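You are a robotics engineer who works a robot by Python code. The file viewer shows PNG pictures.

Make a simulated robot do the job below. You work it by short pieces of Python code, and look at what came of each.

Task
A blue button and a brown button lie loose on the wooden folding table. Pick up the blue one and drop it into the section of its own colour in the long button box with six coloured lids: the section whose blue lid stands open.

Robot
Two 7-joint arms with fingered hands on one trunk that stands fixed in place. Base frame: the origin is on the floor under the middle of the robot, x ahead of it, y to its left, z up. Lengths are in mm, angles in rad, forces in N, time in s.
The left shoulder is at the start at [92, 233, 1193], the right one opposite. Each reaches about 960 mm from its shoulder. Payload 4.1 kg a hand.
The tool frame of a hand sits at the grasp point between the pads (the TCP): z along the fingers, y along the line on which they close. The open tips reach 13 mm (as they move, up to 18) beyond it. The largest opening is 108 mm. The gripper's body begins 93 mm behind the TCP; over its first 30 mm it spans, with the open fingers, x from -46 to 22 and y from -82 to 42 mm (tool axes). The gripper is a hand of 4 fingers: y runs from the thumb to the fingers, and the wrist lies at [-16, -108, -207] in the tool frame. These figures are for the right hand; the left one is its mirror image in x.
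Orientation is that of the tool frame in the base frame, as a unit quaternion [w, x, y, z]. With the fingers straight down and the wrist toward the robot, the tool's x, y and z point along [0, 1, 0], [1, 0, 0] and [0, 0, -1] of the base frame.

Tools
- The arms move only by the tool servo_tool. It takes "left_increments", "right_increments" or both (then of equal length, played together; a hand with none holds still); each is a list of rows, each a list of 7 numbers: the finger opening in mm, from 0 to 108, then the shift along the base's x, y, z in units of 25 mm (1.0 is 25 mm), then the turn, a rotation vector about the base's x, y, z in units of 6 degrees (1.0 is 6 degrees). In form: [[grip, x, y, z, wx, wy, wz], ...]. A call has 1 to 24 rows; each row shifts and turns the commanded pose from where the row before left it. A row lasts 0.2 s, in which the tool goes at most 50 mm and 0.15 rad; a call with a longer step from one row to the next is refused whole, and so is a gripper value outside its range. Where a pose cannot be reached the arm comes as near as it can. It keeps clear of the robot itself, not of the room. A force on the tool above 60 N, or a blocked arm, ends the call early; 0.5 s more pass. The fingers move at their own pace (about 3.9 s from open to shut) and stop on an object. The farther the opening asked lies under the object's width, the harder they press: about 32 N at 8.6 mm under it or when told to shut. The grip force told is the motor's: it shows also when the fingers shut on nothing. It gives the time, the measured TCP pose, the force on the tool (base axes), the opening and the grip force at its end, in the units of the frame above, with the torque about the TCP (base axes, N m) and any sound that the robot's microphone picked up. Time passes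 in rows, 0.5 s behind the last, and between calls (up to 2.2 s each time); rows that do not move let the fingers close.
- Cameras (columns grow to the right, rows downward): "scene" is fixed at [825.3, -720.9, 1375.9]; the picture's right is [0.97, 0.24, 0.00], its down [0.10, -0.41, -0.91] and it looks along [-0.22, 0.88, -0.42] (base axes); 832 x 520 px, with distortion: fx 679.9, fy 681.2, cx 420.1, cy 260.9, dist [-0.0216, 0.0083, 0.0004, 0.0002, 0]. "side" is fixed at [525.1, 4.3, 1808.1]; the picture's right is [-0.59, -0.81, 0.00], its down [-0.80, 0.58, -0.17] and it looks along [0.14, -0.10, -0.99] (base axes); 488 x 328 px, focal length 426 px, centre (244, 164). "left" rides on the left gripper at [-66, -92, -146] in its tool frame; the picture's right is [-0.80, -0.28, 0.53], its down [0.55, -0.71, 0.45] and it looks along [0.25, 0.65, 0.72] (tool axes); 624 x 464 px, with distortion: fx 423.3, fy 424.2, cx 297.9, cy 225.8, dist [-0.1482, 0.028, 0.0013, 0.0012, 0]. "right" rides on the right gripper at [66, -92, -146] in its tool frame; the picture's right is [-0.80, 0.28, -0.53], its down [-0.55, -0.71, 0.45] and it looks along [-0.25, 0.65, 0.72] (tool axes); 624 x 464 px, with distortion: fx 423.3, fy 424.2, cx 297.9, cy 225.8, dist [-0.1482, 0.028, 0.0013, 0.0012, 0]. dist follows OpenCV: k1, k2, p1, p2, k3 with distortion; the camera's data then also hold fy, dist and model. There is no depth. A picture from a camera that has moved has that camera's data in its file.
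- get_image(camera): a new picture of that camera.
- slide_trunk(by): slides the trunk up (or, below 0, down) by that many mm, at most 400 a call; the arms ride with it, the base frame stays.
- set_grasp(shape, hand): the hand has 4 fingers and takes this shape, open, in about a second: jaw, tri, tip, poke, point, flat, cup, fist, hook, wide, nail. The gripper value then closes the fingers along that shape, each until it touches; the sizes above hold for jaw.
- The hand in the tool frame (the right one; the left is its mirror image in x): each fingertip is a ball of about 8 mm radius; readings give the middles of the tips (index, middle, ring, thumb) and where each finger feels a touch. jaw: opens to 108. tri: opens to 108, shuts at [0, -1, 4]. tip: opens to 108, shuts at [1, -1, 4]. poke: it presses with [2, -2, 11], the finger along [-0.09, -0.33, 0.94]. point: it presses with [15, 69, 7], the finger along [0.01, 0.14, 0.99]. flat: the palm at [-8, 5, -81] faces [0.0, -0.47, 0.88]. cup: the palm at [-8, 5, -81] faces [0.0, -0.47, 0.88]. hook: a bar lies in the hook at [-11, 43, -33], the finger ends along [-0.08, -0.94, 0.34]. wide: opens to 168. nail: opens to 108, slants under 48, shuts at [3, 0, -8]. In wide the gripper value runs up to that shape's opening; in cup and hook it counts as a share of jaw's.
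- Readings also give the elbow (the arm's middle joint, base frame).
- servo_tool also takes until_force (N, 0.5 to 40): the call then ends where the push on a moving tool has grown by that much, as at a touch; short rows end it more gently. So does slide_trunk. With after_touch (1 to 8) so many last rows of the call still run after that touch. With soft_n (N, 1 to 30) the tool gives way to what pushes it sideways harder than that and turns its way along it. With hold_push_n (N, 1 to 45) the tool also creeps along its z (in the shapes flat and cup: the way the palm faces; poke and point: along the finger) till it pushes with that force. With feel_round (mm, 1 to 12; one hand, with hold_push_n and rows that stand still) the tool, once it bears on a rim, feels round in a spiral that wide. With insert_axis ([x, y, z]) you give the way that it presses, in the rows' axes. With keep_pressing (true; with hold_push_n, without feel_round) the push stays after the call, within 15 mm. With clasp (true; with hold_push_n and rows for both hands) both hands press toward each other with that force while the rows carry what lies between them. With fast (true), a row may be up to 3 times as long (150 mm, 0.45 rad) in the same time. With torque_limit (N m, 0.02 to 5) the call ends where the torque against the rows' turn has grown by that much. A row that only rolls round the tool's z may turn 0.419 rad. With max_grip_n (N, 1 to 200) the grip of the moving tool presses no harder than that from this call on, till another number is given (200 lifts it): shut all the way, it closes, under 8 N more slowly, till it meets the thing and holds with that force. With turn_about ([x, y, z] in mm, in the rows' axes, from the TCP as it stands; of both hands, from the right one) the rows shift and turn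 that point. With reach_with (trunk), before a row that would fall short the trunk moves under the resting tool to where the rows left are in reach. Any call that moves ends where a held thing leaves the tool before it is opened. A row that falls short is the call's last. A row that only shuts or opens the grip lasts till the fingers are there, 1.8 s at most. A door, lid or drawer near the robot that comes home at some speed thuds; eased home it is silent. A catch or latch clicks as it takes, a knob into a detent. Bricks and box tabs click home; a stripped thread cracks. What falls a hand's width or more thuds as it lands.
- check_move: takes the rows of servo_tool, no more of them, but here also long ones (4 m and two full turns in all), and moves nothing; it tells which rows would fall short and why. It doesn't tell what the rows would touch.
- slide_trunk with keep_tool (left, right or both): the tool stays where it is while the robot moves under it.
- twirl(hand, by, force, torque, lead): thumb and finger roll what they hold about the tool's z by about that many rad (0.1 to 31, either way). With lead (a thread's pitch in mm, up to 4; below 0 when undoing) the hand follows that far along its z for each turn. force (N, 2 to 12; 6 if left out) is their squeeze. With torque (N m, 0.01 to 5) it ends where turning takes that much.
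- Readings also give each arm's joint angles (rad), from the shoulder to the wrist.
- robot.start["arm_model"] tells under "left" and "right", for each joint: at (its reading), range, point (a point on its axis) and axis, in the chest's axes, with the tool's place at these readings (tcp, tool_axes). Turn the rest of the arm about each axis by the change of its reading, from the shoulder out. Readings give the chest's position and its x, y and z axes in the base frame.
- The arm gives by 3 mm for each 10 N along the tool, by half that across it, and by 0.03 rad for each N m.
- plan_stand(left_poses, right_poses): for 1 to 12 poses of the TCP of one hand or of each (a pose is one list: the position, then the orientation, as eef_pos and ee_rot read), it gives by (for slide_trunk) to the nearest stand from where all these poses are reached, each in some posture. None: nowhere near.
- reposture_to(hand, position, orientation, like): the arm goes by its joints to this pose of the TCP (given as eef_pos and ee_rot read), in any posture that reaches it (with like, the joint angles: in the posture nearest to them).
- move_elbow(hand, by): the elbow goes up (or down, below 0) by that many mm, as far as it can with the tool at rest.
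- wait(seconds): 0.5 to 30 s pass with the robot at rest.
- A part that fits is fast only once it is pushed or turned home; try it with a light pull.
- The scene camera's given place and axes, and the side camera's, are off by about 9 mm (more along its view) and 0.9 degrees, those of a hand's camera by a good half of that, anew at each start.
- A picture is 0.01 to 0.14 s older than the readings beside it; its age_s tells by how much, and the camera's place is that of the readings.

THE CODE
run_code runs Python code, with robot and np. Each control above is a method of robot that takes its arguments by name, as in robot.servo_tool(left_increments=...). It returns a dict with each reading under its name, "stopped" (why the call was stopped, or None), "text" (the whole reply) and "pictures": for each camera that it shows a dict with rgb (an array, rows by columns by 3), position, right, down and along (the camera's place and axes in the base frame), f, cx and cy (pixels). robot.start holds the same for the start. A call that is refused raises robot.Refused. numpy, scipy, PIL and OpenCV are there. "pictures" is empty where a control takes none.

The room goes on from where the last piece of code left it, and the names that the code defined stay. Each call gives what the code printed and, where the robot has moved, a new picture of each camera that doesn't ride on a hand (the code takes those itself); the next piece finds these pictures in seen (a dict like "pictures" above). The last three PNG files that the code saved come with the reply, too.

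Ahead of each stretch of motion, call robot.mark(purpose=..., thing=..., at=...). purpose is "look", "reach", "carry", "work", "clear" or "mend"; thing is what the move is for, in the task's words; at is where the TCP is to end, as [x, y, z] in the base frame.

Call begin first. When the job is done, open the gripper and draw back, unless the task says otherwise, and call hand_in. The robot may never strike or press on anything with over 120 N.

Request:
begin()

```text
The code runs in /workdir/runs/start0.
clock: 0.0
left_eef_pos: [640.3, 158.9, 1181.8]
left_ee_rot: [-0.001, 0.707, 0.707, -0.001]
left_contact_force: [-0.7, -1.2, 0.6]
left_ft_torque: [-0.02, -0.01, 0.02]
left_finger_gap: 107.3
left_grip_force: 0.0
left_shape: jaw
left_fingertips: [[-9.5, 60.9, 4.2], [9.9, 62.3, 3.4], [28.1, 61.5, -0.1], [7.0, -61.0, 2.6]]
left_joint angles: [1.536, 1.028, -0.846, 1.663, -1.885, 1.644, -2.241]
left_elbow: [392.0, 457.9, 1271.4]
right_eef_pos: [592.9, -320.0, 1127.2]
right_ee_rot: [-0.001, 0.707, 0.707, -0.001]
right_contact_force: [-0.2, 0.7, 0.2]
right_ft_torque: [-0.01, 0.01, 0.02]
right_finger_gap: 107.7
right_grip_force: 0.0
right_shape: jaw
right_fingertips: [[9.3, 61.1, 4.8], [-9.4, 61.6, 3.6], [-28.2, 62.7, -0.1], [-7.0, -60.5, 2.7]]
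right_joint angles: [0.932, 1.262, -0.414, 2.225, 1.206, -1.674, 1.004]
right_elbow: [289.3, -565.7, 1161.4]
trunk travel left (down, up): [-679.0, 261.0]
chest position: [5.7, -0.4, 1171.8]
chest axes: [[1.0, -0.0002, -0.0042], [0.0002, 1.0, 0.0006], [0.0042, -0.0006, 1.0]]
at 0 s; pictures: scene, side
```

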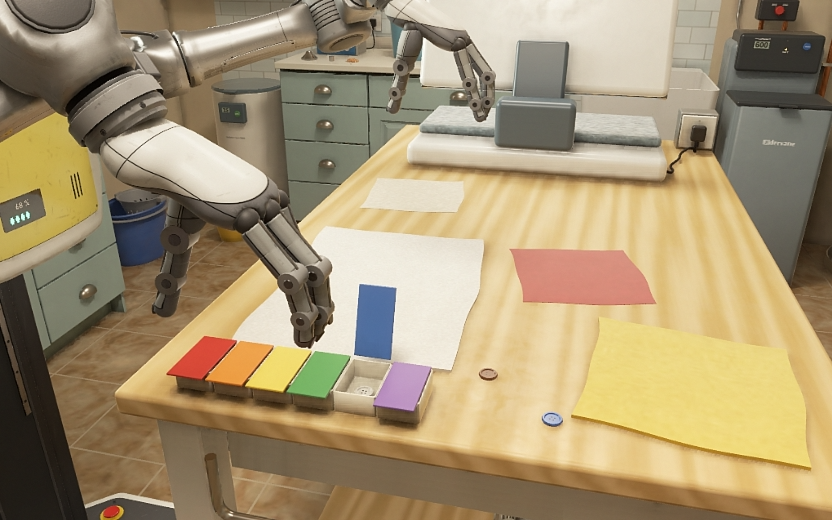

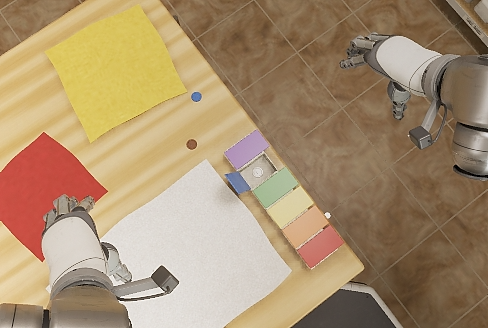

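```python
import numpy as np, cv2, json
from PIL import Image
print(robot.start.keys())
for k,v in robot.start['pictures'].items():
    print(k,{a:(b if a!='rgb' else b.shape) for a,b in v.items()})
print(robot.start['arm_model'])
P=robot.start['pictures']
def crop(p,box,s,name):
    im=Image.fromarray(np.asarray(p['rgb']).astype(np.uint8)).crop(box)
    im=im.resize((im.width*s,im.height*s),Image.BICUBIC); im.save(name)
crop(P['scene'],(320,270,600,450),4,'a.png')
crop(P['side'],(170,70,350,280),5,'b.png')
r=robot.get_image(camera='right')
print(r.keys()); 
pr=r['pictures']['right']
print({a:(b if a!='rgb' else b.shape) for a,b in pr.items()})
Image.fromarray(pr['rgb']).save('c.png')
```

```text
dict_keys(['stopped', 'text', 'clock', 'left_eef_pos', 'left_ee_rot', 'left_contact_force', 'left_ft_torque', 'left_finger_gap', 'left_grip_force', 'left_shape', 'left_fingertips', 'left_joint angles', 'left_elbow', 'right_eef_pos', 'right_ee_rot', 'right_contact_force', 'right_ft_torque', 'right_finger_gap', 'right_grip_force', 'right_shape', 'right_fingertips', 'right_joint angles', 'right_elbow', 'trunk travel left (down, up)', 'chest position', 'chest axes', 'pictures', 'arm_model'])
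scene {'position': array([ 825.3, -720.9, 1375.9]), 'right': array([0.9701, 0.2427, 0.    ]), 'down': array([ 0.1014, -0.4055, -0.9085]), 'along': array([-0.2205,  0.8813, -0.418 ]), 'f': 679.9, 'cx': 420.1, 'cy': 260.9, 'fy': 681.2, 'dist': array([-0.0216,  0.0083,  0.0004,  0.0002,  0.    ]), 'model': 'radial', 'age_s': 0.063, 'rgb': (520, 832, 3)}
right {'position': array([ 501.7, -255.4, 1273. ]), 'right': array([ 0.2846, -0.798 ,  0.5313]), 'down': array([-0.7054, -0.5496, -0.4477]), 'along': array([ 0.6492, -0.2473, -0.7192]), 'f': 423.3, 'cx': 297.9, 'cy': 225.8, 'fy': 424.2, 'dist': array([-0.1482,  0.028 ,  0.0013,  0.0012,  0.    ]), 'model': 'radial', 'age_s': 0.078, 'rgb': (464, 624, 3)}
left {'position': array([ 548.2,   92.8, 1328.7]), 'right': array([-0.2834, -0.798 , -0.5319]), 'down': array([-0.7059,  0.549 , -0.4476]), 'along': array([ 0.6491,  0.2486, -0.7189]), 'f': 423.3, 'cx': 297.9, 'cy': 225.8, 'fy': 424.2, 'dist': array([-0.1482,  0.028 ,  0.0013,  0.0012,  0.    ]), 'model': 'radial', 'age_s': 0.065, 'rgb': (464, 624, 3)}
side {'position': array([ 525.1,    4.3, 1808.1]), 'right': array([-0.59  , -0.8074,  0.    ]), 'down': array([-0.796 ,  0.5817, -0.1673]), 'along': array([ 0.135 , -0.0987, -0.9859]), 'f': 425.7, 'cx': 244.0, 'cy': 164.0, 'age_s': 0.077, 'rgb': (328, 488, 3)}
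{'left': {'at': [1.53606, 1.02713, -0.84718, 1.66347, -1.88583, 1.64375, -2.24118], 'range': [[-1.15192, 2.96706], [-0.40143, 2.56563], [-2.56563, 2.56563], [0.03491, 2.51327], [-2.86234, 2.86234], [-2.00713, 2.00713], [-3.00197, 3.00197]], 'point': [[65.1, 166.3, 0.5], [86.8, 233.7, 20.6], [172.4, 307.6, 40.6], [388.7, 457.0, 101.6], [461.0, 392.5, 154.4], [520.9, 176.6, 220.9], [554.3, 176.6, 177.2]], 'axis': [[0.0012, -0.9555, -0.295], [0.0308, -0.2948, 0.9551], [-0.7459, -0.6428, -0.1744], [0.4175, -0.2472, -0.8744], [-0.4477, 0.7815, -0.4347], [0.6225, 0.6213, 0.4759], [-0.6076, 0.0005, 0.7942]], 'slides': [False, False, False, False, False, False, False], 'tcp': [630.6, 160.3, 14.8], 'tool_axes': [[0.0002, 1.0, -0.0004], [1.0, -0.0002, 0.0073], [0.0073, -0.0004, -1.0]]}, 'right': {'at': [0.93235, 1.2624, -0.41382, 2.22529, 1.20672, -1.67395, 1.00339], 'range': [[-1.15192, 2.96706], [-0.40143, 2.56563], [-2.56563, 2.56563], [0.03491, 2.51327], [-2.86234, 2.86234], [-2.00713, 2.00713], [-3.00197, 3.00197]], 'point': [[65.1, -165.0, 0.7], [82.5, -236.0, 9.2], [135.3, -337.6, -0.1], [283.9, -562.7, -7.4], [349.2, -488.9, 42.0], [474.1, -335.5, 166.6], [507.5, -335.6, 122.9]], 'axis': [[-0.0012, -0.9552, 0.2961], [-0.5927, -0.2378, -0.7695], [0.4593, -0.8846, -0.0805], [-0.3673, -0.2716, 0.8895], [0.362, 0.8392, 0.4058], [0.6698, -0.5369, 0.5129], [0.6076, -0.0008, -0.7943]], 'slides': [False, False, False, False, False, False, False], 'tcp': [583.8, -319.5, -39.6], 'tool_axes': [[0.0001, 1.0, -0.001], [1.0, -0.0001, 0.0072], [0.0072, -0.001, -1.0]]}}
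dict_keys(['stopped', 'text', 'taken', 'pictures'])
{'position': array([ 501.7, -255.4, 1273. ]), 'right': array([ 0.2846, -0.798 ,  0.5313]), 'down': array([-0.7054, -0.5496, -0.4477]), 'along': array([ 0.6492, -0.2473, -0.7192]), 'f': 423.3, 'cx': 297.9, 'cy': 225.8, 'fy': 424.2, 'dist': array([-0.1482,  0.028 ,  0.0013,  0.0012,  0.    ]), 'model': 'radial', 'age_s': 0.078, 'rgb': (464, 624, 3)}
at 0 s; pictures: a.png, b.png, c.png
```

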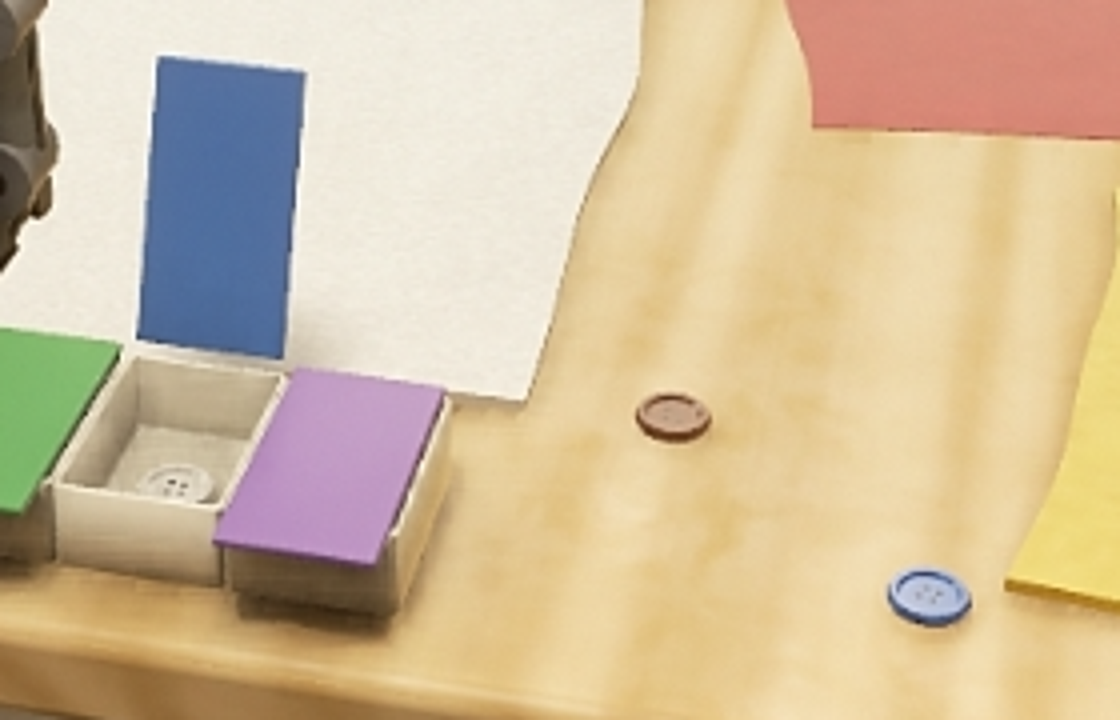

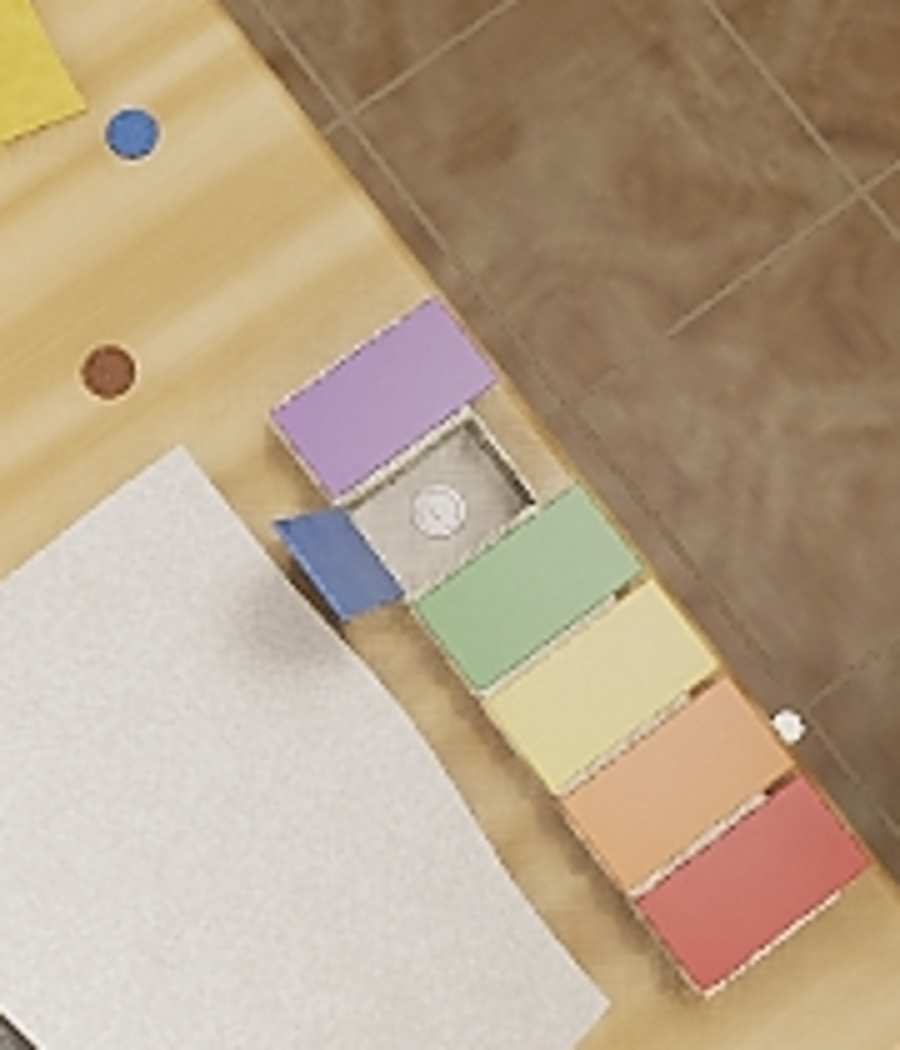

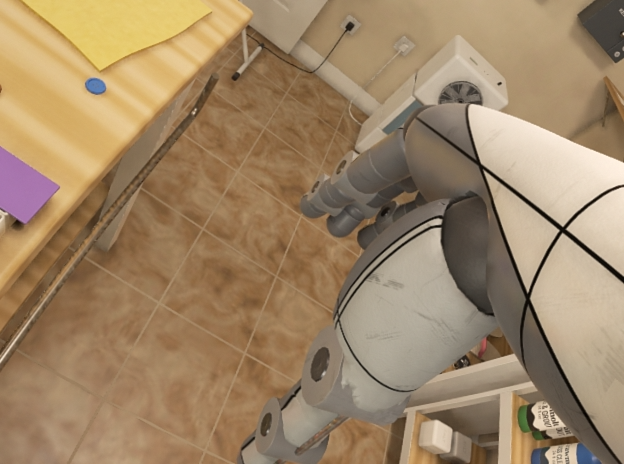

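```python
def K(p): return np.array([[p['f'],0,p['cx']],[0,p.get('fy',p['f']),p['cy']],[0,0,1.]])
def D(p): return np.array(p.get('dist',np.zeros(5)),float)
def Rm(p): return np.array([p['right'],p['down'],p['along']],float)
def ray(p,uv):
    n=cv2.undistortPointsIter(np.array([[uv]],float),K(p),D(p),None,None,(cv2.TERM_CRITERIA_COUNT,100,1e-9))[0,0]
    d=Rm(p).T@np.array([n[0],n[1],1]); return np.array(p['position'],float),d/np.linalg.norm(d)
def proj(p,X):
    X=np.atleast_2d(np.array(X,float)); c=(Rm(p)@(X-p['position']).T).T
    return cv2.projectPoints(c,np.zeros(3),np.zeros(3),K(p),D(p))[0][:,0]
def tri(obs):
    A=np.zeros((3,3));b=np.zeros(3);rs=[]
    for p,uv in obs:
        o,d=ray(p,uv);M=np.eye(3)-np.outer(d,d);A+=M;b+=M@o;rs.append((o,M))
    X=np.linalg.solve(A,b);return X.round(1),[round(float(np.linalg.norm(M@(X-o))),1) for o,M in rs]
def onz(p,uv,z):
    o,d=ray(p,uv);return o+d*(z-o[2])/d[2]
sc=lambda x,y:(320+(x+.5)/4-.5,270+(y+.5)/4-.5)
sd=lambda x,y:(170+(x+.5)/5-.5,70+(y+.5)/5-.5)
pts={'blue':(sc(929,594),sd(132,134)),'brown':(sc(674,415),sd(109,371)),'ycorner':(sc(1006,580),sd(87,109)),'wcorner':(sc(527,400),sd(182,446)),
'purp_fr':(sc(375,563),sd(432,297)),'purp_fl':(sc(215,541),sd(498,380)),'purp_br':(sc(445,388),sd(271,412)),'purp_bl':(sc(295,368),sd(333,499)),
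'lid_tr':(sc(305,71),sd(275,521)),'lid_tl':(sc(158,57),sd(342,621)),'lid_br':(sc(283,359),sd(346,510)),'lid_bl':(sc(137,340),sd(405,596)),
'sec_fl':(sc(54,484),sd(537,505)),'sec_fr':(sc(220,505),sd(472,411)),'sec_bl':(sc(132,355),sd(407,600)),'sec_br':(sc(286,374),sd(342,505))}
for k,(a,b) in pts.items(): print(k,tri([(P['scene'],a),(P['side'],b)]))
print(tri([(P['scene'],pts['blue'][0]),(P['side'],pts['blue'][1]),(P['right'],(95.5,86))]))
Image.fromarray(P['left']['rgb']).save('a.png')
crop(P['right'],(0,0,240,260),4,'b.png')
```

```text
blue (array([825.8, -91.3, 905.7]), [7.6, 7.6])
brown (array([744. , -22.3, 905.8]), [7.8, 7.8])
ycorner (array([846.2, -81.6, 907.2]), [7.7, 7.7])
wcorner (array([698.8, -28.7, 907.7]), [7.1, 7.1])
purp_fr (array([ 683.2, -150.6,  933. ]), [7.8, 7.8])
purp_fl (array([ 638.7, -151.8,  932.6]), [7.2, 7.2])
purp_br (array([682.6, -66.6, 933.9]), [8.0, 8.0])
purp_bl (array([637.4, -66.3, 933.3]), [8.3, 8.3])
lid_tr (array([ 632.7,  -37. , 1016.4]), [7.6, 7.6])
lid_tl (array([ 587.4,  -35.7, 1014.5]), [7.9, 7.9])
lid_br (array([632. , -67.1, 935.7]), [6.4, 6.4])
lid_bl (array([587.7, -66.4, 934.9]), [7.7, 7.7])
sec_fl (array([ 586.5, -134. ,  929.4]), [7.6, 7.6])
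sec_fr (array([ 634.7, -135.1,  931.8]), [7.1, 7.1])
sec_bl (array([586.1, -66.6, 929.5]), [7.8, 7.8])
sec_br (array([634.2, -67.7, 931.4]), [7.5, 7.5])
(array([827.2, -96.8, 908.5]), [8.6, 9.0, 7.1])
at 0 s; pictures: a.png, b.png
```

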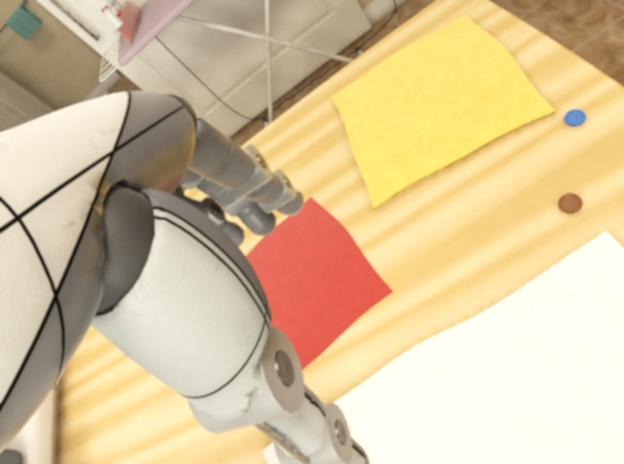

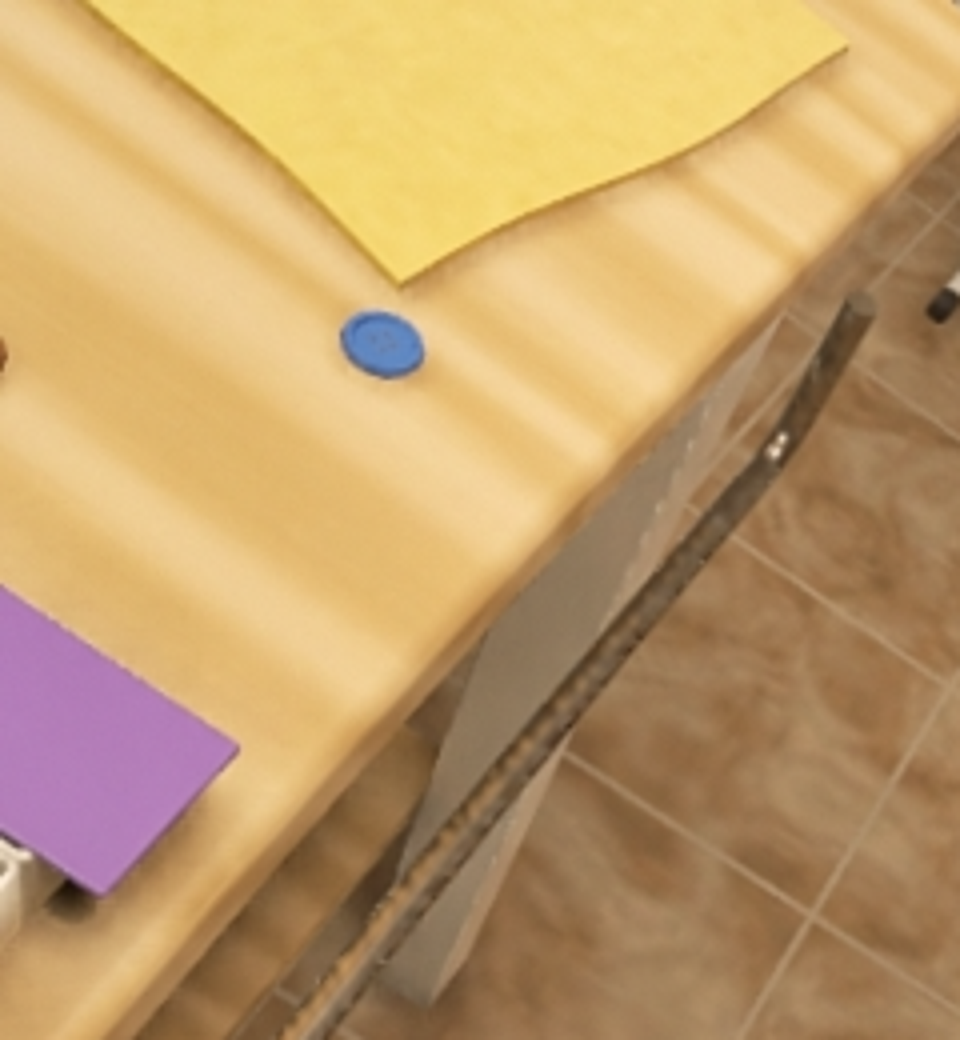

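```python
from scipy.spatial.transform import Rotation as Rot
from PIL import ImageDraw
def q2R(q): return Rot.from_quat([q[1],q[2],q[3],q[0]]).as_matrix()
def R2q(R):
    q=Rot.from_matrix(R).as_quat(); return [q[3],q[0],q[1],q[2]]
def tips(r,h): return (q2R(r[h+'_ee_rot'])@np.array(r[h+'_fingertips']).T).T+np.array(r[h+'_eef_pos'])
def over(p,box,s,Xs,rad=8):
    im=Image.fromarray(np.asarray(p['rgb']).astype(np.uint8)).crop(box)
    im=im.resize((im.width*s,im.height*s),Image.BICUBIC); d=ImageDraw.Draw(im)
    for X in Xs:
        u,v=proj(p,X)[0]; z=(np.array(X)-p['position'])@p['along']; rr=rad*p['f']/z*s
        x=(u-box[0]+.5)*s-.5;y=(v-box[1]+.5)*s-.5
        d.ellipse([x-rr,y-rr,x+rr,y+rr],outline='red'); d.ellipse([x-1,y-1,x+1,y+1],fill='red')
    return im
def stack(ims,name):
    W=sum(i.width for i in ims);H=max(i.height for i in ims);o=Image.new('RGB',(W,H));x=0
    for i in ims:o.paste(i,(x,0));x+=i.width
    o.save(name)
S=robot.start
stack([over(P['scene'],(130,240,350,370),4,tips(S,'right')),over(P['scene'],(370,30,510,140),4,tips(S,'left'))],'a.png')
stack([over(P['side'],(325,20,425,130),7,tips(S,'right')),over(P['side'],(35,185,145,295),7,tips(S,'left'))],'b.png')
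stack([over(P['right'],(220,140,420,464),3,tips(S,'right')),over(P['left'],(190,140,390,464),3,tips(S,'left'))],'c.png')
```

```text
at 0 s; pictures: a.png, b.png, c.png
```

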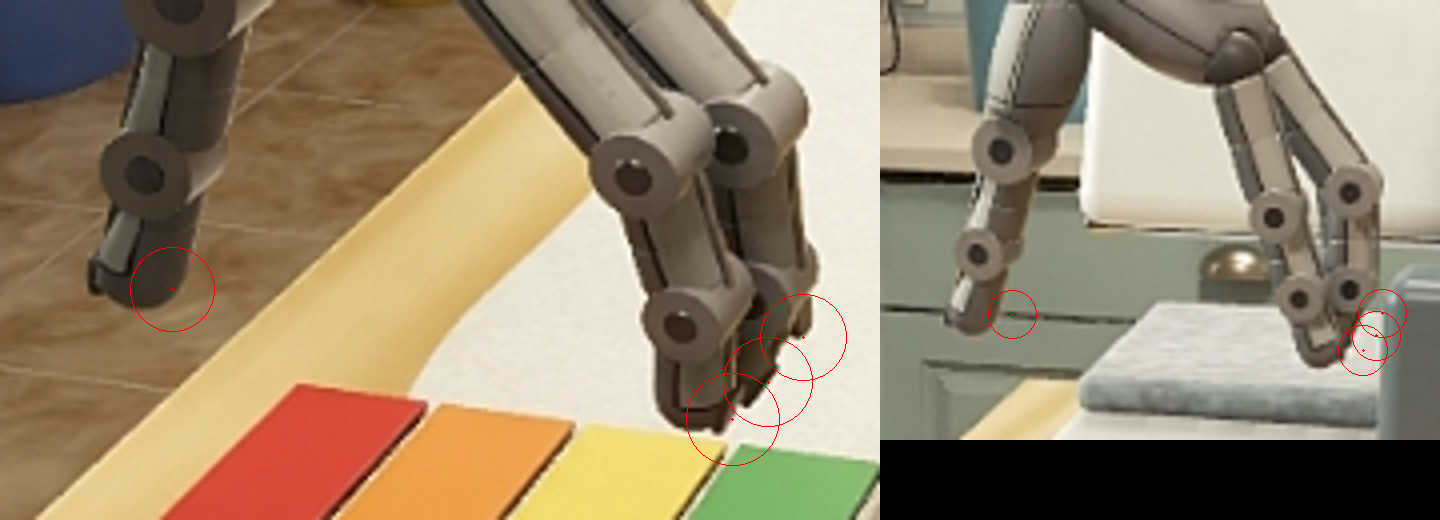

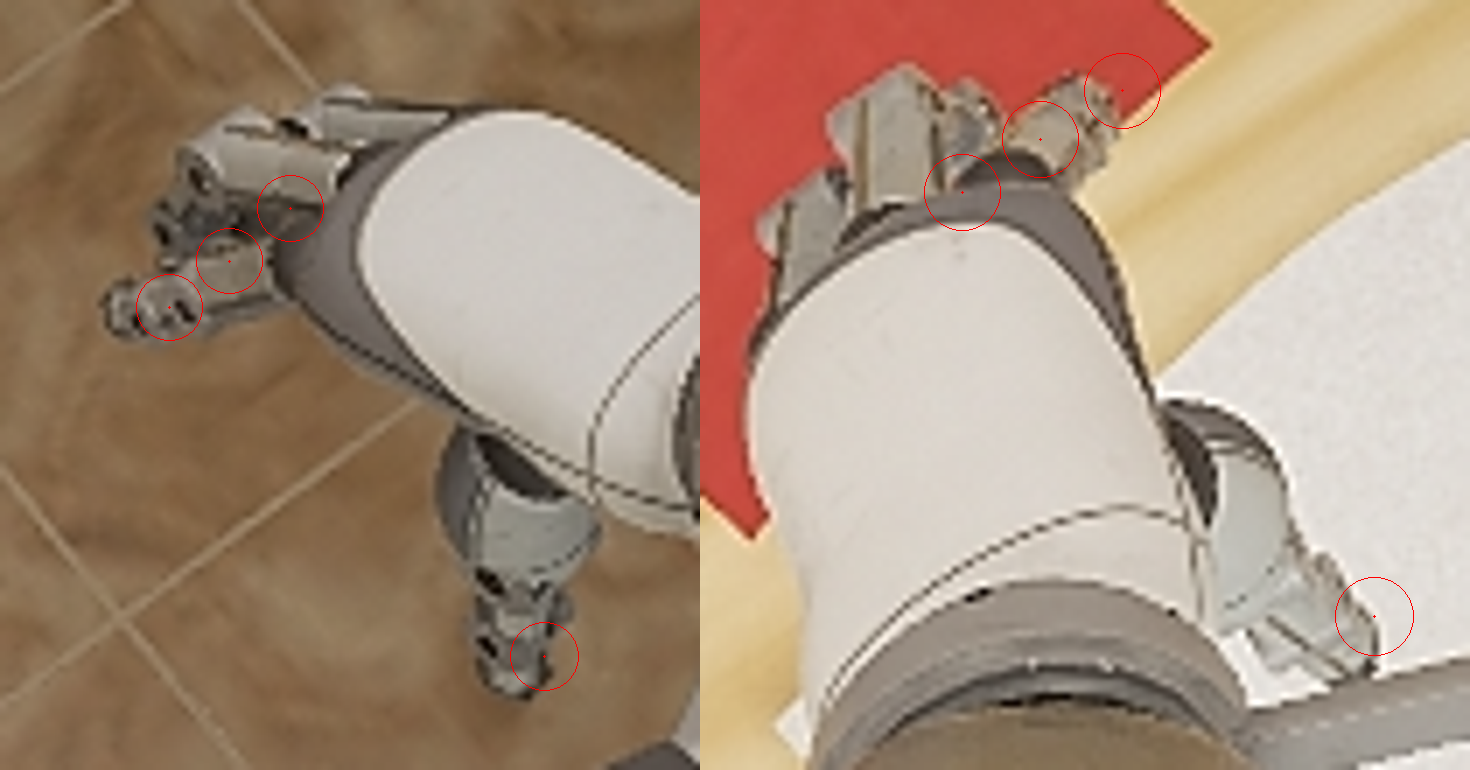

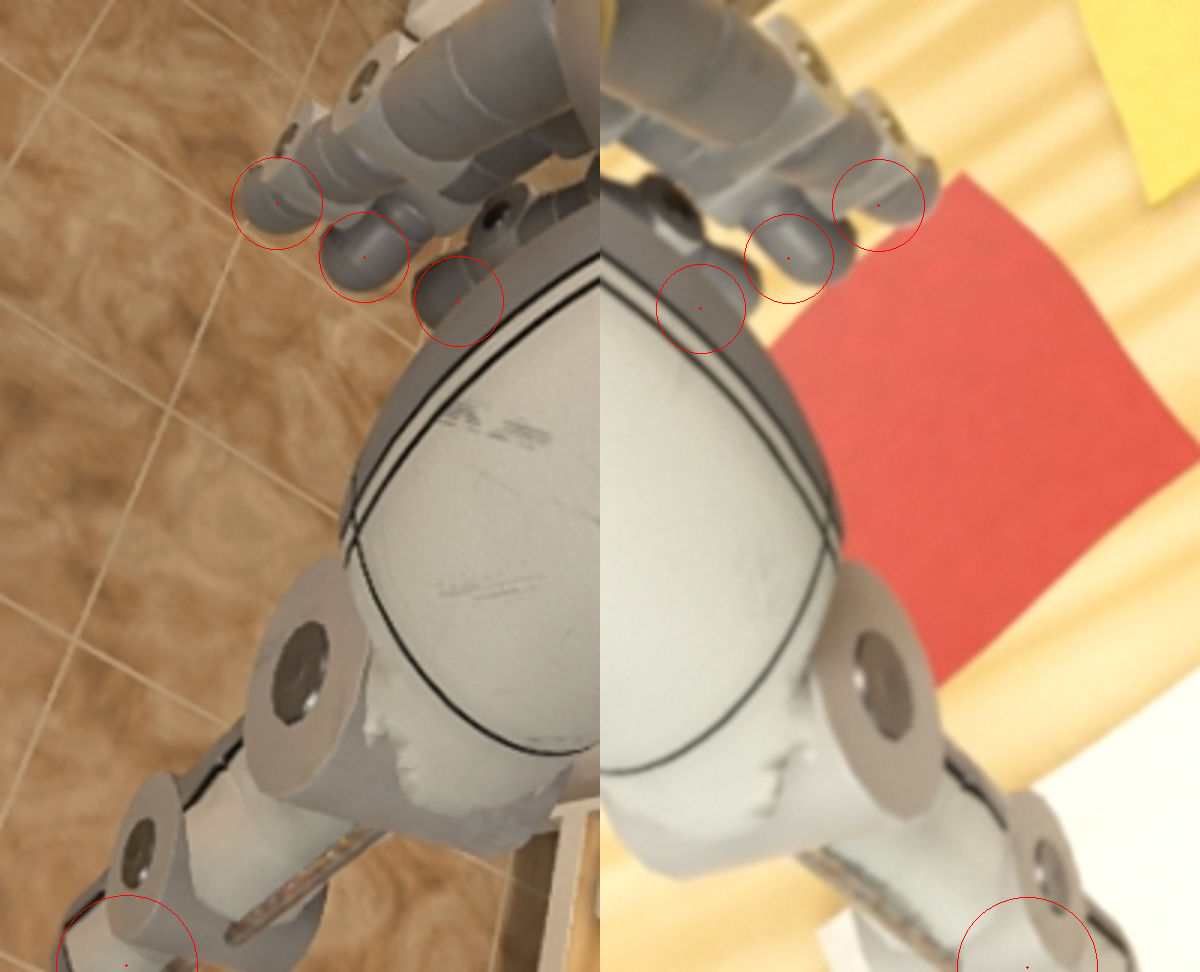

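```python
from scipy.optimize import least_squares
def cc(o,s): return lambda x,y:(o[0]+(x+.5)/s-.5,o[1]+(y+.5)/s-.5)
def corr(p,e):
    q=dict(p);R=Rm(p);q['position']=np.array(p['position'])+R.T@e[:3]
    R2=Rot.from_rotvec(e[3:]).as_matrix()@R;q['right'],q['down'],q['along']=R2;return q
OBS=[] # cam, pic, name or xyz, uv, sigma
for k,(a,b) in pts.items():
    s=0.5 if k in('blue','brown') else 0.8
    if k in('lid_br','sec_br'): s=1.5
    OBS+= [('scene',P['scene'],k,a,s),('side',P['side'],k,b,s)]
r4=cc((0,0),4)
OBS+=[('right',P['right'],'blue',r4(383,343),.6),('right',P['right'],'ycorner',r4(400,284),1),('right',P['right'],'purp_fr',r4(240,746),1),('right',P['right'],'purp_fl',r4(103,893),1),('right',P['right'],'y2',r4(849,45),1)]
OBS+=[('left',P['left'],'blue',(574.5,117.5),1),('left',P['left'],'brown',(570,203),1),('left',P['left'],'ycorner',(555,111),1.5),('left',P['left'],'wcorner',(607,231),1.5)]
OBS+=[('scene',P['scene'],'y2',(810.5,466),1.2),('side',P['side'],'y2',(139,3),1.2),('left',P['left'],'y2',(466,16),2)]
OBS+=[('scene',P['scene'],'y3',(600,317),1.2),('side',P['side'],'y3',(91,143),1.2),('left',P['left'],'y3',(373,207),1.5)]
OBS+=[('scene',P['scene'],'y4',(786,349),1.2),('side',P['side'],'y4',(45,51),1.2),('left',P['left'],'y4',(333,98),1.5)]
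OBS+=[('scene',P['scene'],'r1',(523,302),1.2),('side',P['side'],'r1',(108,191),1.2),('left',P['left'],'r1',(392,291),1.5)]
OBS+=[('scene',P['scene'],'r2',(655,303.5),1.2),('side',P['side'],'r2',(45,132),1.2),('left',P['left'],'r2',(311,197.5),1.5)]
tr,tl=tips(S,'right'),tips(S,'left')
OBS+=[('scene',P['scene'],tr[3],cc((130,240),4)(143,272),2),('scene',P['scene'],tr[2],cc((130,240),4)(692,398),2.5),
('scene',P['scene'],tl[3],cc((370,30),4)(92,313),1.5),('scene',P['scene'],tl[0],cc((370,30),4)(438,347),1.5),
('side',P['side'],tr[0],cc((325,20),7)(130,308),1.2),('side',P['side'],tr[3],cc((325,20),7)(512,665),1.5)]
for i,uv in enumerate([(278,198),(360,255),(450,295)]): OBS.append(('right',P['right'],tr[i],cc((220,140),3)(*uv),2))
for i,uv in enumerate([(302,190),(218,250),(125,292)]): OBS.append(('left',P['left'],tl[i],cc((190,140),3)(*uv),2))
cams=['scene','side','left','right']
FLAT={'blue':3,'brown':3,'ycorner':1.5,'wcorner':1,'y2':1.5,'y3':1.5,'y4':1.5,'r1':1,'r2':1}
def BA(OBS,ztab=None):
    names=sorted({o[2] for o in OBS if isinstance(o[2],str)})
    X0=[tri([(o[1],o[3]) for o in OBS if isinstance(o[2],str) and o[2]==n])[0] for n in names]
    def un(x): return {c:x[6*i:6*i+6] for i,c in enumerate(cams)},{n:x[25+3*i:28+3*i] for i,n in enumerate(names)},x[24]
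    def f(x):
        E,X,z=un(x);r=[]
        for c,p,n,uv,s in OBS: r+=list((proj(corr(p,E[c]),X[n] if isinstance(n,str) else n)[0]-uv)/s)
        for c in cams:
            k=1 if c in('scene','side') else .55
            r+=list(E[c][:3]/(k*np.array([5,5,8])))+list(E[c][3:]/(k*.01))
        for n,h in FLAT.items(): r.append((X[n][2]-h-z)/1.)
        if ztab is not None: r.append((z-ztab)/.7)
        return np.array(r)
    s=least_squares(f,np.r_[np.zeros(24),905,np.ravel(X0)],x_scale='jac',loss='soft_l1')
    E,X,z=un(s.x);C=np.linalg.inv(s.jac.T@s.jac);_,sX,sz=un(np.sqrt(np.diag(C)))
    print('cost',s.cost,len(s.fun)-len(s.x),'table',z,sz)
    for c in cams: print(c,E[c][:3].round(1),np.degrees(E[c][3:]).round(2))
    for n in names: print(n,X[n].round(1),sX[n].round(1))
    return E,X,z
E,X,zt=BA(OBS)
ps=corr(P['scene'],E['scene'])
print(np.linalg.norm(onz(ps,sc(888,596),zt+3)-onz(ps,sc(972,598),zt+3)))
```

```text
cost 17.22176539999081 81 table 904.1386441544429 2.178007355499317
scene [ 3.2  4.6 -8.5] [-0.16 -0.6  -0.26]
side [ 4.2 -0.9  1. ] [-0.18 -0.3  -0.37]
left [-3.9  2.   5.7] [ 0.09  0.24 -0.  ]
right [ 0.7  0.1 -2.6] [0.24 0.12 0.16]
blue [ 831.1 -101.1  905.7] [1.8 1.6 2.1]
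brown [749.8 -30.8 905.8] [1.5 1.6 2. ]
lid_bl [592.8 -72.5 935. ] [1.4 2.1 2.3]
lid_br [637.9 -73.5 935.6] [2.1 3.5 3.3]
lid_tl [ 592.6  -41.5 1014.4] [1.3 2.1 1.9]
lid_tr [ 638.2  -43.4 1016. ] [1.3 2.1 1.9]
purp_bl [642.4 -73.2 933. ] [1.4 2.2 2.3]
purp_br [687.9 -74.  933.5] [1.4 2.1 2.3]
purp_fl [ 643.3 -158.6  932.3] [1.2 1.6 2. ]
purp_fr [ 687.8 -158.7  932.9] [1.3 1.5 2. ]
r1 [772.7 171.6 904.7] [2.  2.4 2.4]
r2 [962.4 211.1 904.7] [2.8 3.2 2.4]
sec_bl [591.2 -72.7 929.6] [1.4 2.1 2.3]
sec_br [639.5 -74.4 931.2] [2.  3.2 3.2]
sec_fl [ 590.9 -140.1  929.4] [1.4 2.  2.3]
sec_fr [ 639.5 -141.8  931.6] [1.4 2.  2.3]
wcorner [704.8 -36.5 906.3] [1.6 1.9 2.4]
y2 [1089.1 -122.8  906.6] [3.3 2.2 2.5]
y3 [883.5 143.9 905.8] [2.4 2.7 2.3]
y4 [1118.9  111.   905.9] [3.5 3.  2.4]
ycorner [852.  -91.4 906.3] [1.9 1.7 2.2]
22.997107445151254
at 0 s; pictures: none, as the robot has not moved
```

```python
R0=np.array([[0,1,0],[1,0,0],[0,0,-1.]])
def Ry(deg): return Rot.from_euler('z',deg,degrees=True).as_matrix()@R0
def row(g,dp,Ra=None,Rb=None):
    w=np.zeros(3) if Ra is None else np.degrees(Rot.from_matrix(Rb@Ra.T).as_rotvec())/6
    return [float(g)]+list(map(float,np.array(dp)/25))+list(map(float,w))
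p0=np.array(S['right_eef_pos']);Rs=q2R(S['right_ee_rot'])
for yaw in (0,-20,-30,-45):
    W=[p0,np.array([831,-101,960]),np.array([831,-101,900]),np.array([831,-101,975]),np.array([615,-110,975]),np.array([615,-110,930])]
    rows=[row(33,W[1]-W[0],Rs,Ry(yaw))]+[row(33,W[i+1]-W[i]) for i in range(1,5)]
    print(yaw,robot.check_move(right_increments=rows)['text'])
print(tri([(corr(P['scene'],E['scene']),sc(177,485)),(corr(P['side'],E['side']),sd(438,510))]))
```

```text
0 every row is in reach
right fingertips at the last pose, as now bent (base frame): [[675.0, -101.0, 927.0], [676.0, -120.0, 927.0], [676.0, -138.0, 931.0], [553.0, -117.0, 929.0]]
-20 every row is in reach
right fingertips at the last pose, as now bent (base frame): [[674.0, -123.0, 927.0], [669.0, -141.0, 927.0], [663.0, -158.0, 931.0], [554.0, -96.0, 929.0]]
-30 every row is in reach
right fingertips at the last pose, as now bent (base frame): [[671.0, -133.0, 927.0], [663.0, -150.0, 927.0], [654.0, -165.0, 931.0], [558.0, -86.0, 929.0]]
-45 every row is in reach
right fingertips at the last pose, as now bent (base frame): [[664.0, -147.0, 927.0], [651.0, -161.0, 927.0], [638.0, -174.0, 931.0], [566.0, -72.0, 929.0]]
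(array([ 615.8, -107.8,  910.8]), [0.0, 0.0])
at 0 s; pictures: scene, side
```

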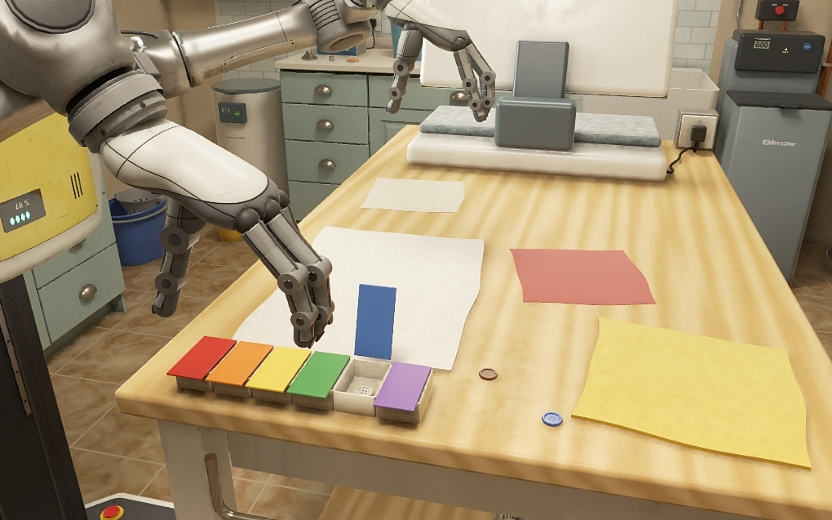

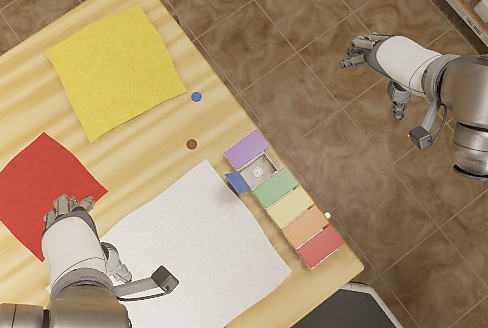

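```python
def path(ctrl,n,g,Ra=None,Rb=None):
    from math import comb
    c=np.array(ctrl,float);m=len(c)-1;u=np.linspace(0,1,400)
    B=sum(comb(m,i)*((1-u)**(m-i)*u**i)[:,None]*c[i] for i in range(m+1))
    L=np.r_[0,np.cumsum(np.linalg.norm(np.diff(B,axis=0),axis=1))]
    t=np.linspace(0,1,n+1);s=3*t**2-2*t**3
    Q=np.array([np.interp(s*L[-1],L,B[:,k]) for k in range(3)]).T
    w=np.zeros(3) if Ra is None else np.degrees(Rot.from_matrix(Rb@Ra.T).as_rotvec())/6
    return [[float(g)]+list(map(float,(Q[i+1]-Q[i])/25))+list(map(float,w*(s[i+1]-s[i]))) for i in range(n)]
def show(r):
    print('stopped',r['stopped'])
    for l in r['text'].split('\n'):
        if not l.startswith(('left_','chest','trunk')): print(l)
    print('tips',tips(r,'right').round(1).tolist())
Rg=Ry(-30)
btn=np.array([831.1,-101.1,904.])
tgt=btn-Rg@np.array([3,0,0])
robot.mark(purpose='reach',thing='blue button',at=[float(tgt[0]),float(tgt[1]),905.])
r=robot.set_grasp(shape='nail',hand='right'); show(r)
p0=np.array(r['right_eef_pos']);pre=tgt+[0,0,36]
r=robot.servo_tool(right_increments=path([p0,pre+[-20,-20,110],pre],15,34,q2R(r['right_ee_rot']),Rg)); show(r)
r1=r
p1={c:robot.get_image(camera=c)['pictures'][c] for c in cams}
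T=tips(r,'right')
over(corr(p1['right'],E['right']),(0,0,624,464),2,list(T)+[X['blue']]).save('a.png')
over(corr(p1['scene'],E['scene']),(470,300,630,450),6,list(T)).save('b.png')
over(corr(p1['left'],E['left']),(500,40,624,180),6,list(T)).save('c.png')
```

```text
stopped None
clock: 0.9
right_eef_pos: [592.9, -319.7, 1127.2]
right_ee_rot: [-0.001, 0.707, 0.707, -0.001]
right_contact_force: [-0.1, 0.3, -0.1]
right_ft_torque: [-0.01, 0.02, -0.01]
right_finger_gap: 100.1
right_grip_force: 0.1
right_shape: nail
right_fingertips: [[1.0, 60.3, 2.4], [-10.1, -4.5, -45.7], [-28.4, -8.2, -57.3], [-7.0, -60.5, 2.7]]
right_joint angles: [0.932, 1.262, -0.414, 2.225, 1.208, -1.674, 1.004]
right_elbow: [289.3, -565.7, 1161.4]
tips [[653.2, -318.7, 1124.6], [588.5, -329.8, 1172.9], [584.9, -348.1, 1184.5], [532.4, -326.7, 1124.7]]
stopped None
clock: 5.2
right_eef_pos: [829.9, -104.5, 941.0]
right_ee_rot: [0.001, 0.866, 0.5, 0.001]
right_contact_force: [-0.4, 0.5, 0.2]
right_ft_torque: [-0.08, 0.0, -0.03]
right_finger_gap: 32.4
right_grip_force: 0.1
right_shape: nail
right_fingertips: [[1.4, 24.6, -7.3], [-9.9, -3.7, -50.3], [-27.2, -7.8, -59.6], [-0.6, -24.2, -9.2]]
right_joint angles: [1.258, 0.41, -1.018, 1.18, 0.6, -1.567, 1.429]
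right_elbow: [462.0, -280.1, 1092.4]
right joints allow a turn about the tool's z of: [0.698, -1.745]
tips [[851.9, -115.6, 948.4], [821.6, -111.2, 991.3], [809.4, -124.1, 1000.6], [808.6, -92.9, 950.1]]
at 5 s; pictures: scene, side, a.png, b.png, c.png
```

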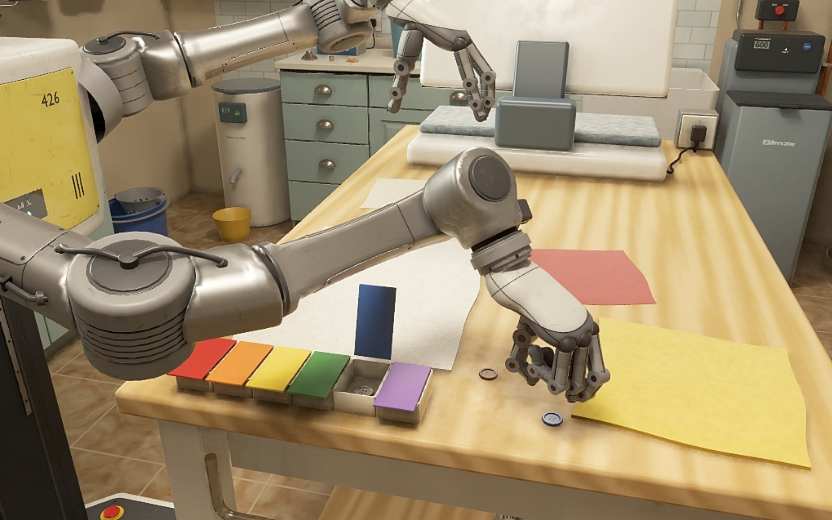

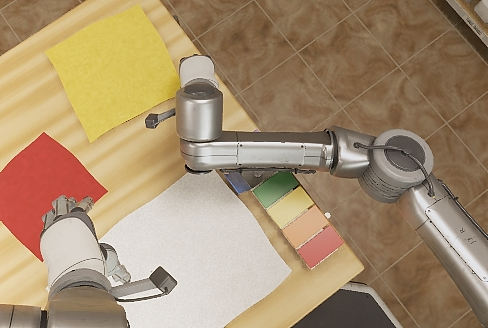

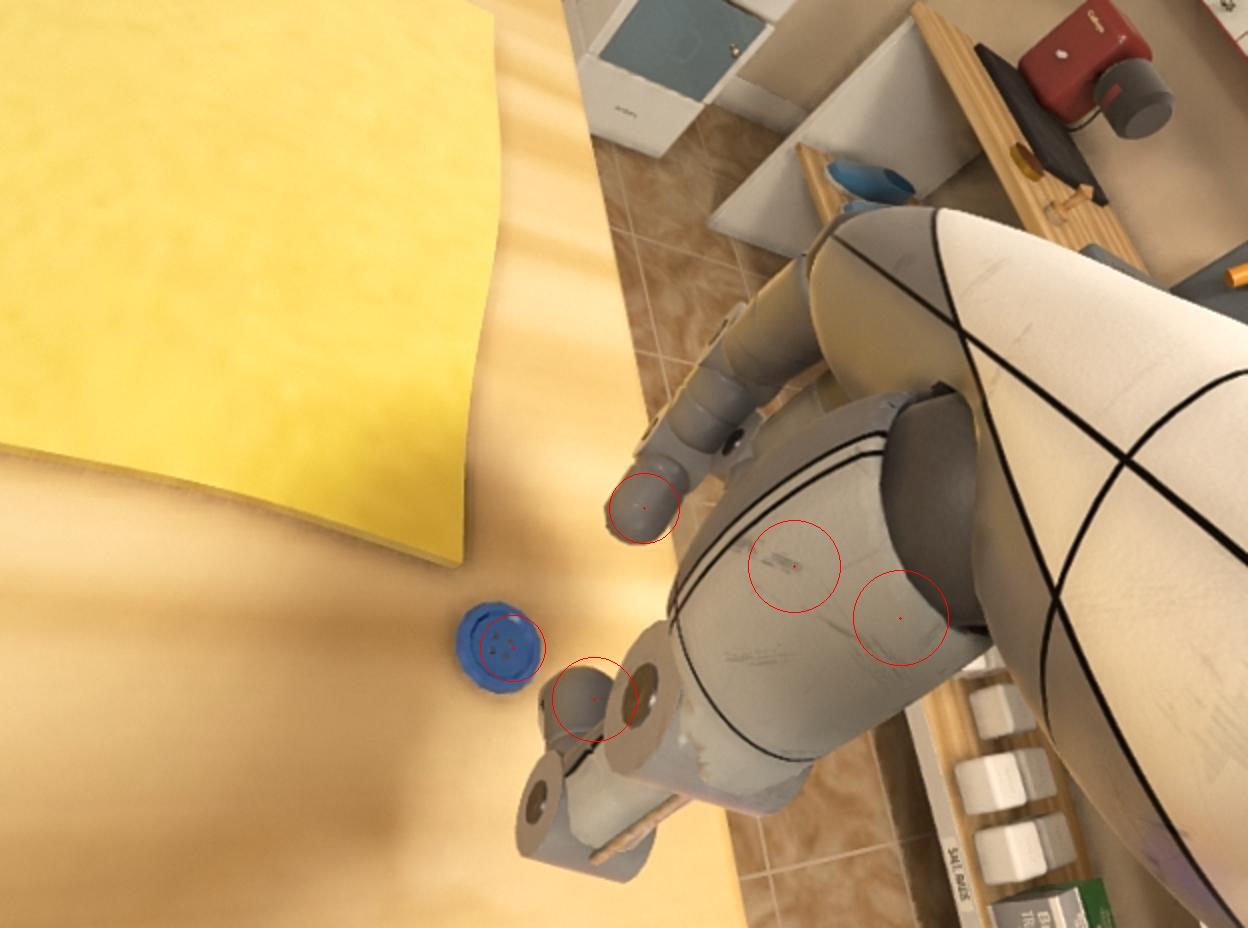

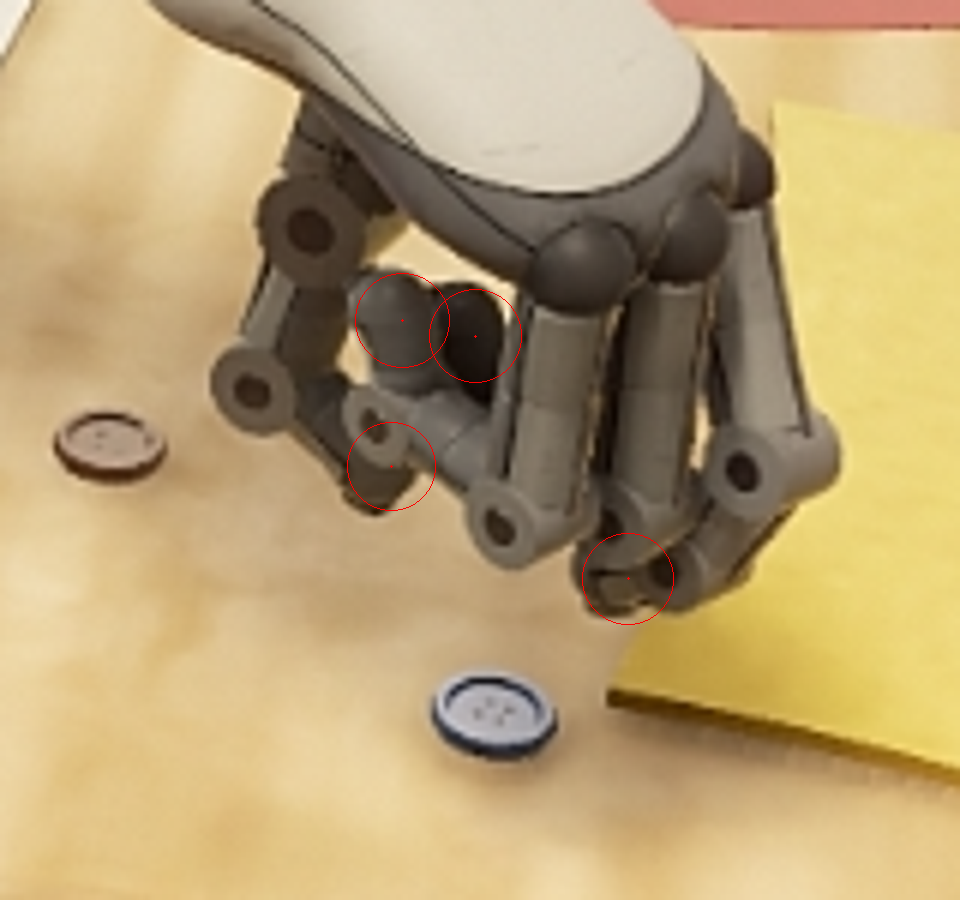

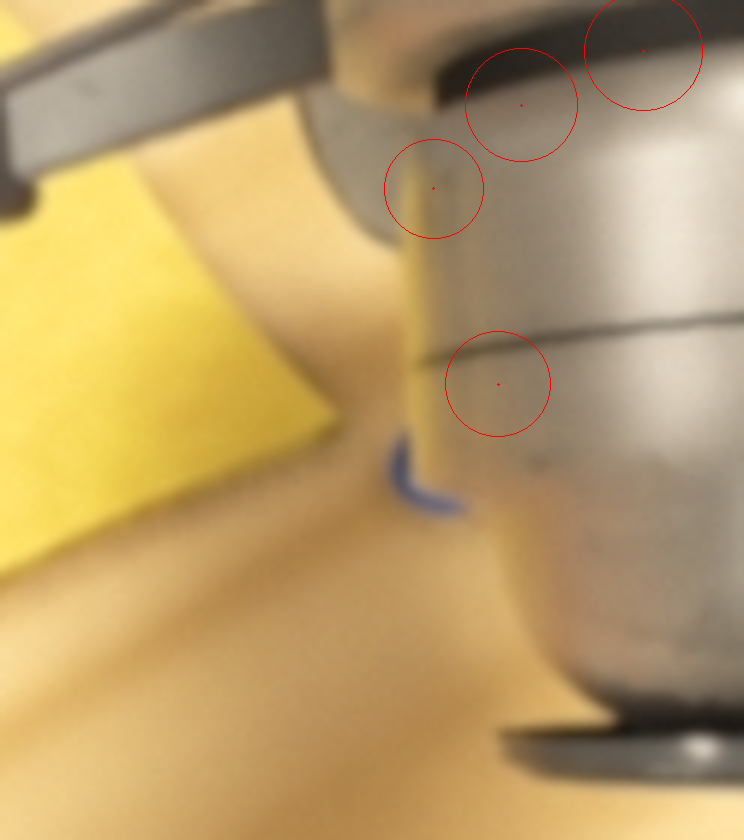

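```python
r2=cc((0,0),2); s6=cc((470,300),6)
T=tips(r1,'right')
OBS2=OBS+[('right',p1['right'],'blue',r2(499,645),.6),('right',p1['right'],'ycorner',r2(462,563),1.5),('right',p1['right'],'y2',r2(493,14),1.2),
('right',p1['right'],T[0],r2(643,510),1.5),('right',p1['right'],T[3],r2(584,703),2.5),
('scene',p1['scene'],T[2],s6(398,312),1.5),('scene',p1['scene'],T[1],s6(465,322),1.5),('scene',p1['scene'],T[3],s6(382,470),1.5)]
E,X,zt=BA(OBS2)
pr=corr(p1['right'],E['right'])
for z in (902,904,906,908): print(z,onz(pr,r2(499,645),z).round(1),onz(p1['right'],r2(499,645),z).round(1))
im=p1['right']['rgb'].astype(int);m=((im[...,2]-im[...,0])>-10);m[:295]=0;m[352:]=0;m[:,:222]=0;m[:,273:]=0
c=max(cv2.findContours(m.astype(np.uint8),cv2.RETR_EXTERNAL,cv2.CHAIN_APPROX_NONE)[0],key=len)[:,0]
Q=np.array([onz(pr,u,X['blue'][2]-1)[:2] for u in c],np.float32);print(cv2.fitEllipse(Q))
crop(p1['right'],(200,220,360,400),6,'a.png')
```

```text
cost 20.965449904941103 97 table 902.1664160866626 1.3564217441857784
scene [  4.1   3.9 -11.3] [-0.06 -0.59 -0.22]
side [ 4.9 -0.6 -1.3] [-0.18 -0.19 -0.33]
left [-3.2  1.8  6.4] [ 0.17  0.47 -0.06]
right [ 1.9  0.1 -1.9] [0.18 0.3  0.25]
blue [832.9 -99.6 903.1] [0.6 0.8 1. ]
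brown [751.  -29.5 903.8] [0.8 1.1 1.3]
lid_bl [593.1 -71.7 933.1] [1.2 1.9 1.8]
lid_br [638.4 -72.6 933.7] [1.9 3.4 3. ]
lid_tl [ 592.9  -40.6 1013.1] [1.2 1.9 1.6]
lid_tr [ 638.7  -42.5 1014.7] [1.1 1.8 1.5]
purp_bl [642.9 -72.3 931.2] [1.2 2.  1.8]
purp_br [688.7 -73.  931.6] [1.  1.9 1.8]
purp_fl [ 644.  -158.3  930.7] [0.8 1.3 1.4]
purp_fr [ 688.6 -158.3  931.3] [0.8 1.3 1.4]
r1 [774.  173.5 902.8] [1.6 1.8 1.7]
r2 [964.7 213.6 902.7] [2.  2.4 1.7]
sec_bl [591.5 -71.9 927.7] [1.2 1.9 1.8]
sec_br [640.1 -73.5 929.3] [1.8 3.1 2.9]
sec_fl [ 591.2 -139.6  927.5] [1.2 1.8 1.8]
sec_fr [ 640.1 -141.2  929.7] [1.1 1.8 1.8]
wcorner [705.8 -35.4 904.3] [1.1 1.5 1.7]
y2 [1092.2 -121.6  904.7] [1.5 1.2 1.5]
y3 [885.3 145.9 903.9] [1.7 2.2 1.6]
y4 [1122.2  113.3  903.9] [2.  2.3 1.6]
ycorner [853.6 -90.5 904.4] [0.8 0.9 1.2]
902 [ 833.3 -100.1  902. ] [834.7 -99.3 902. ]
904 [832.7 -99.  904. ] [834.1 -98.3 904. ]
906 [832.1 -98.  906. ] [833.5 -97.2 906. ]
908 [831.6 -96.9 908. ] [833.  -96.1 908. ]
((832.918701171875, -99.91757202148438), (22.631006240844727, 23.339439392089844), 29.605749130249023)
at 5 s; pictures: a.png
```

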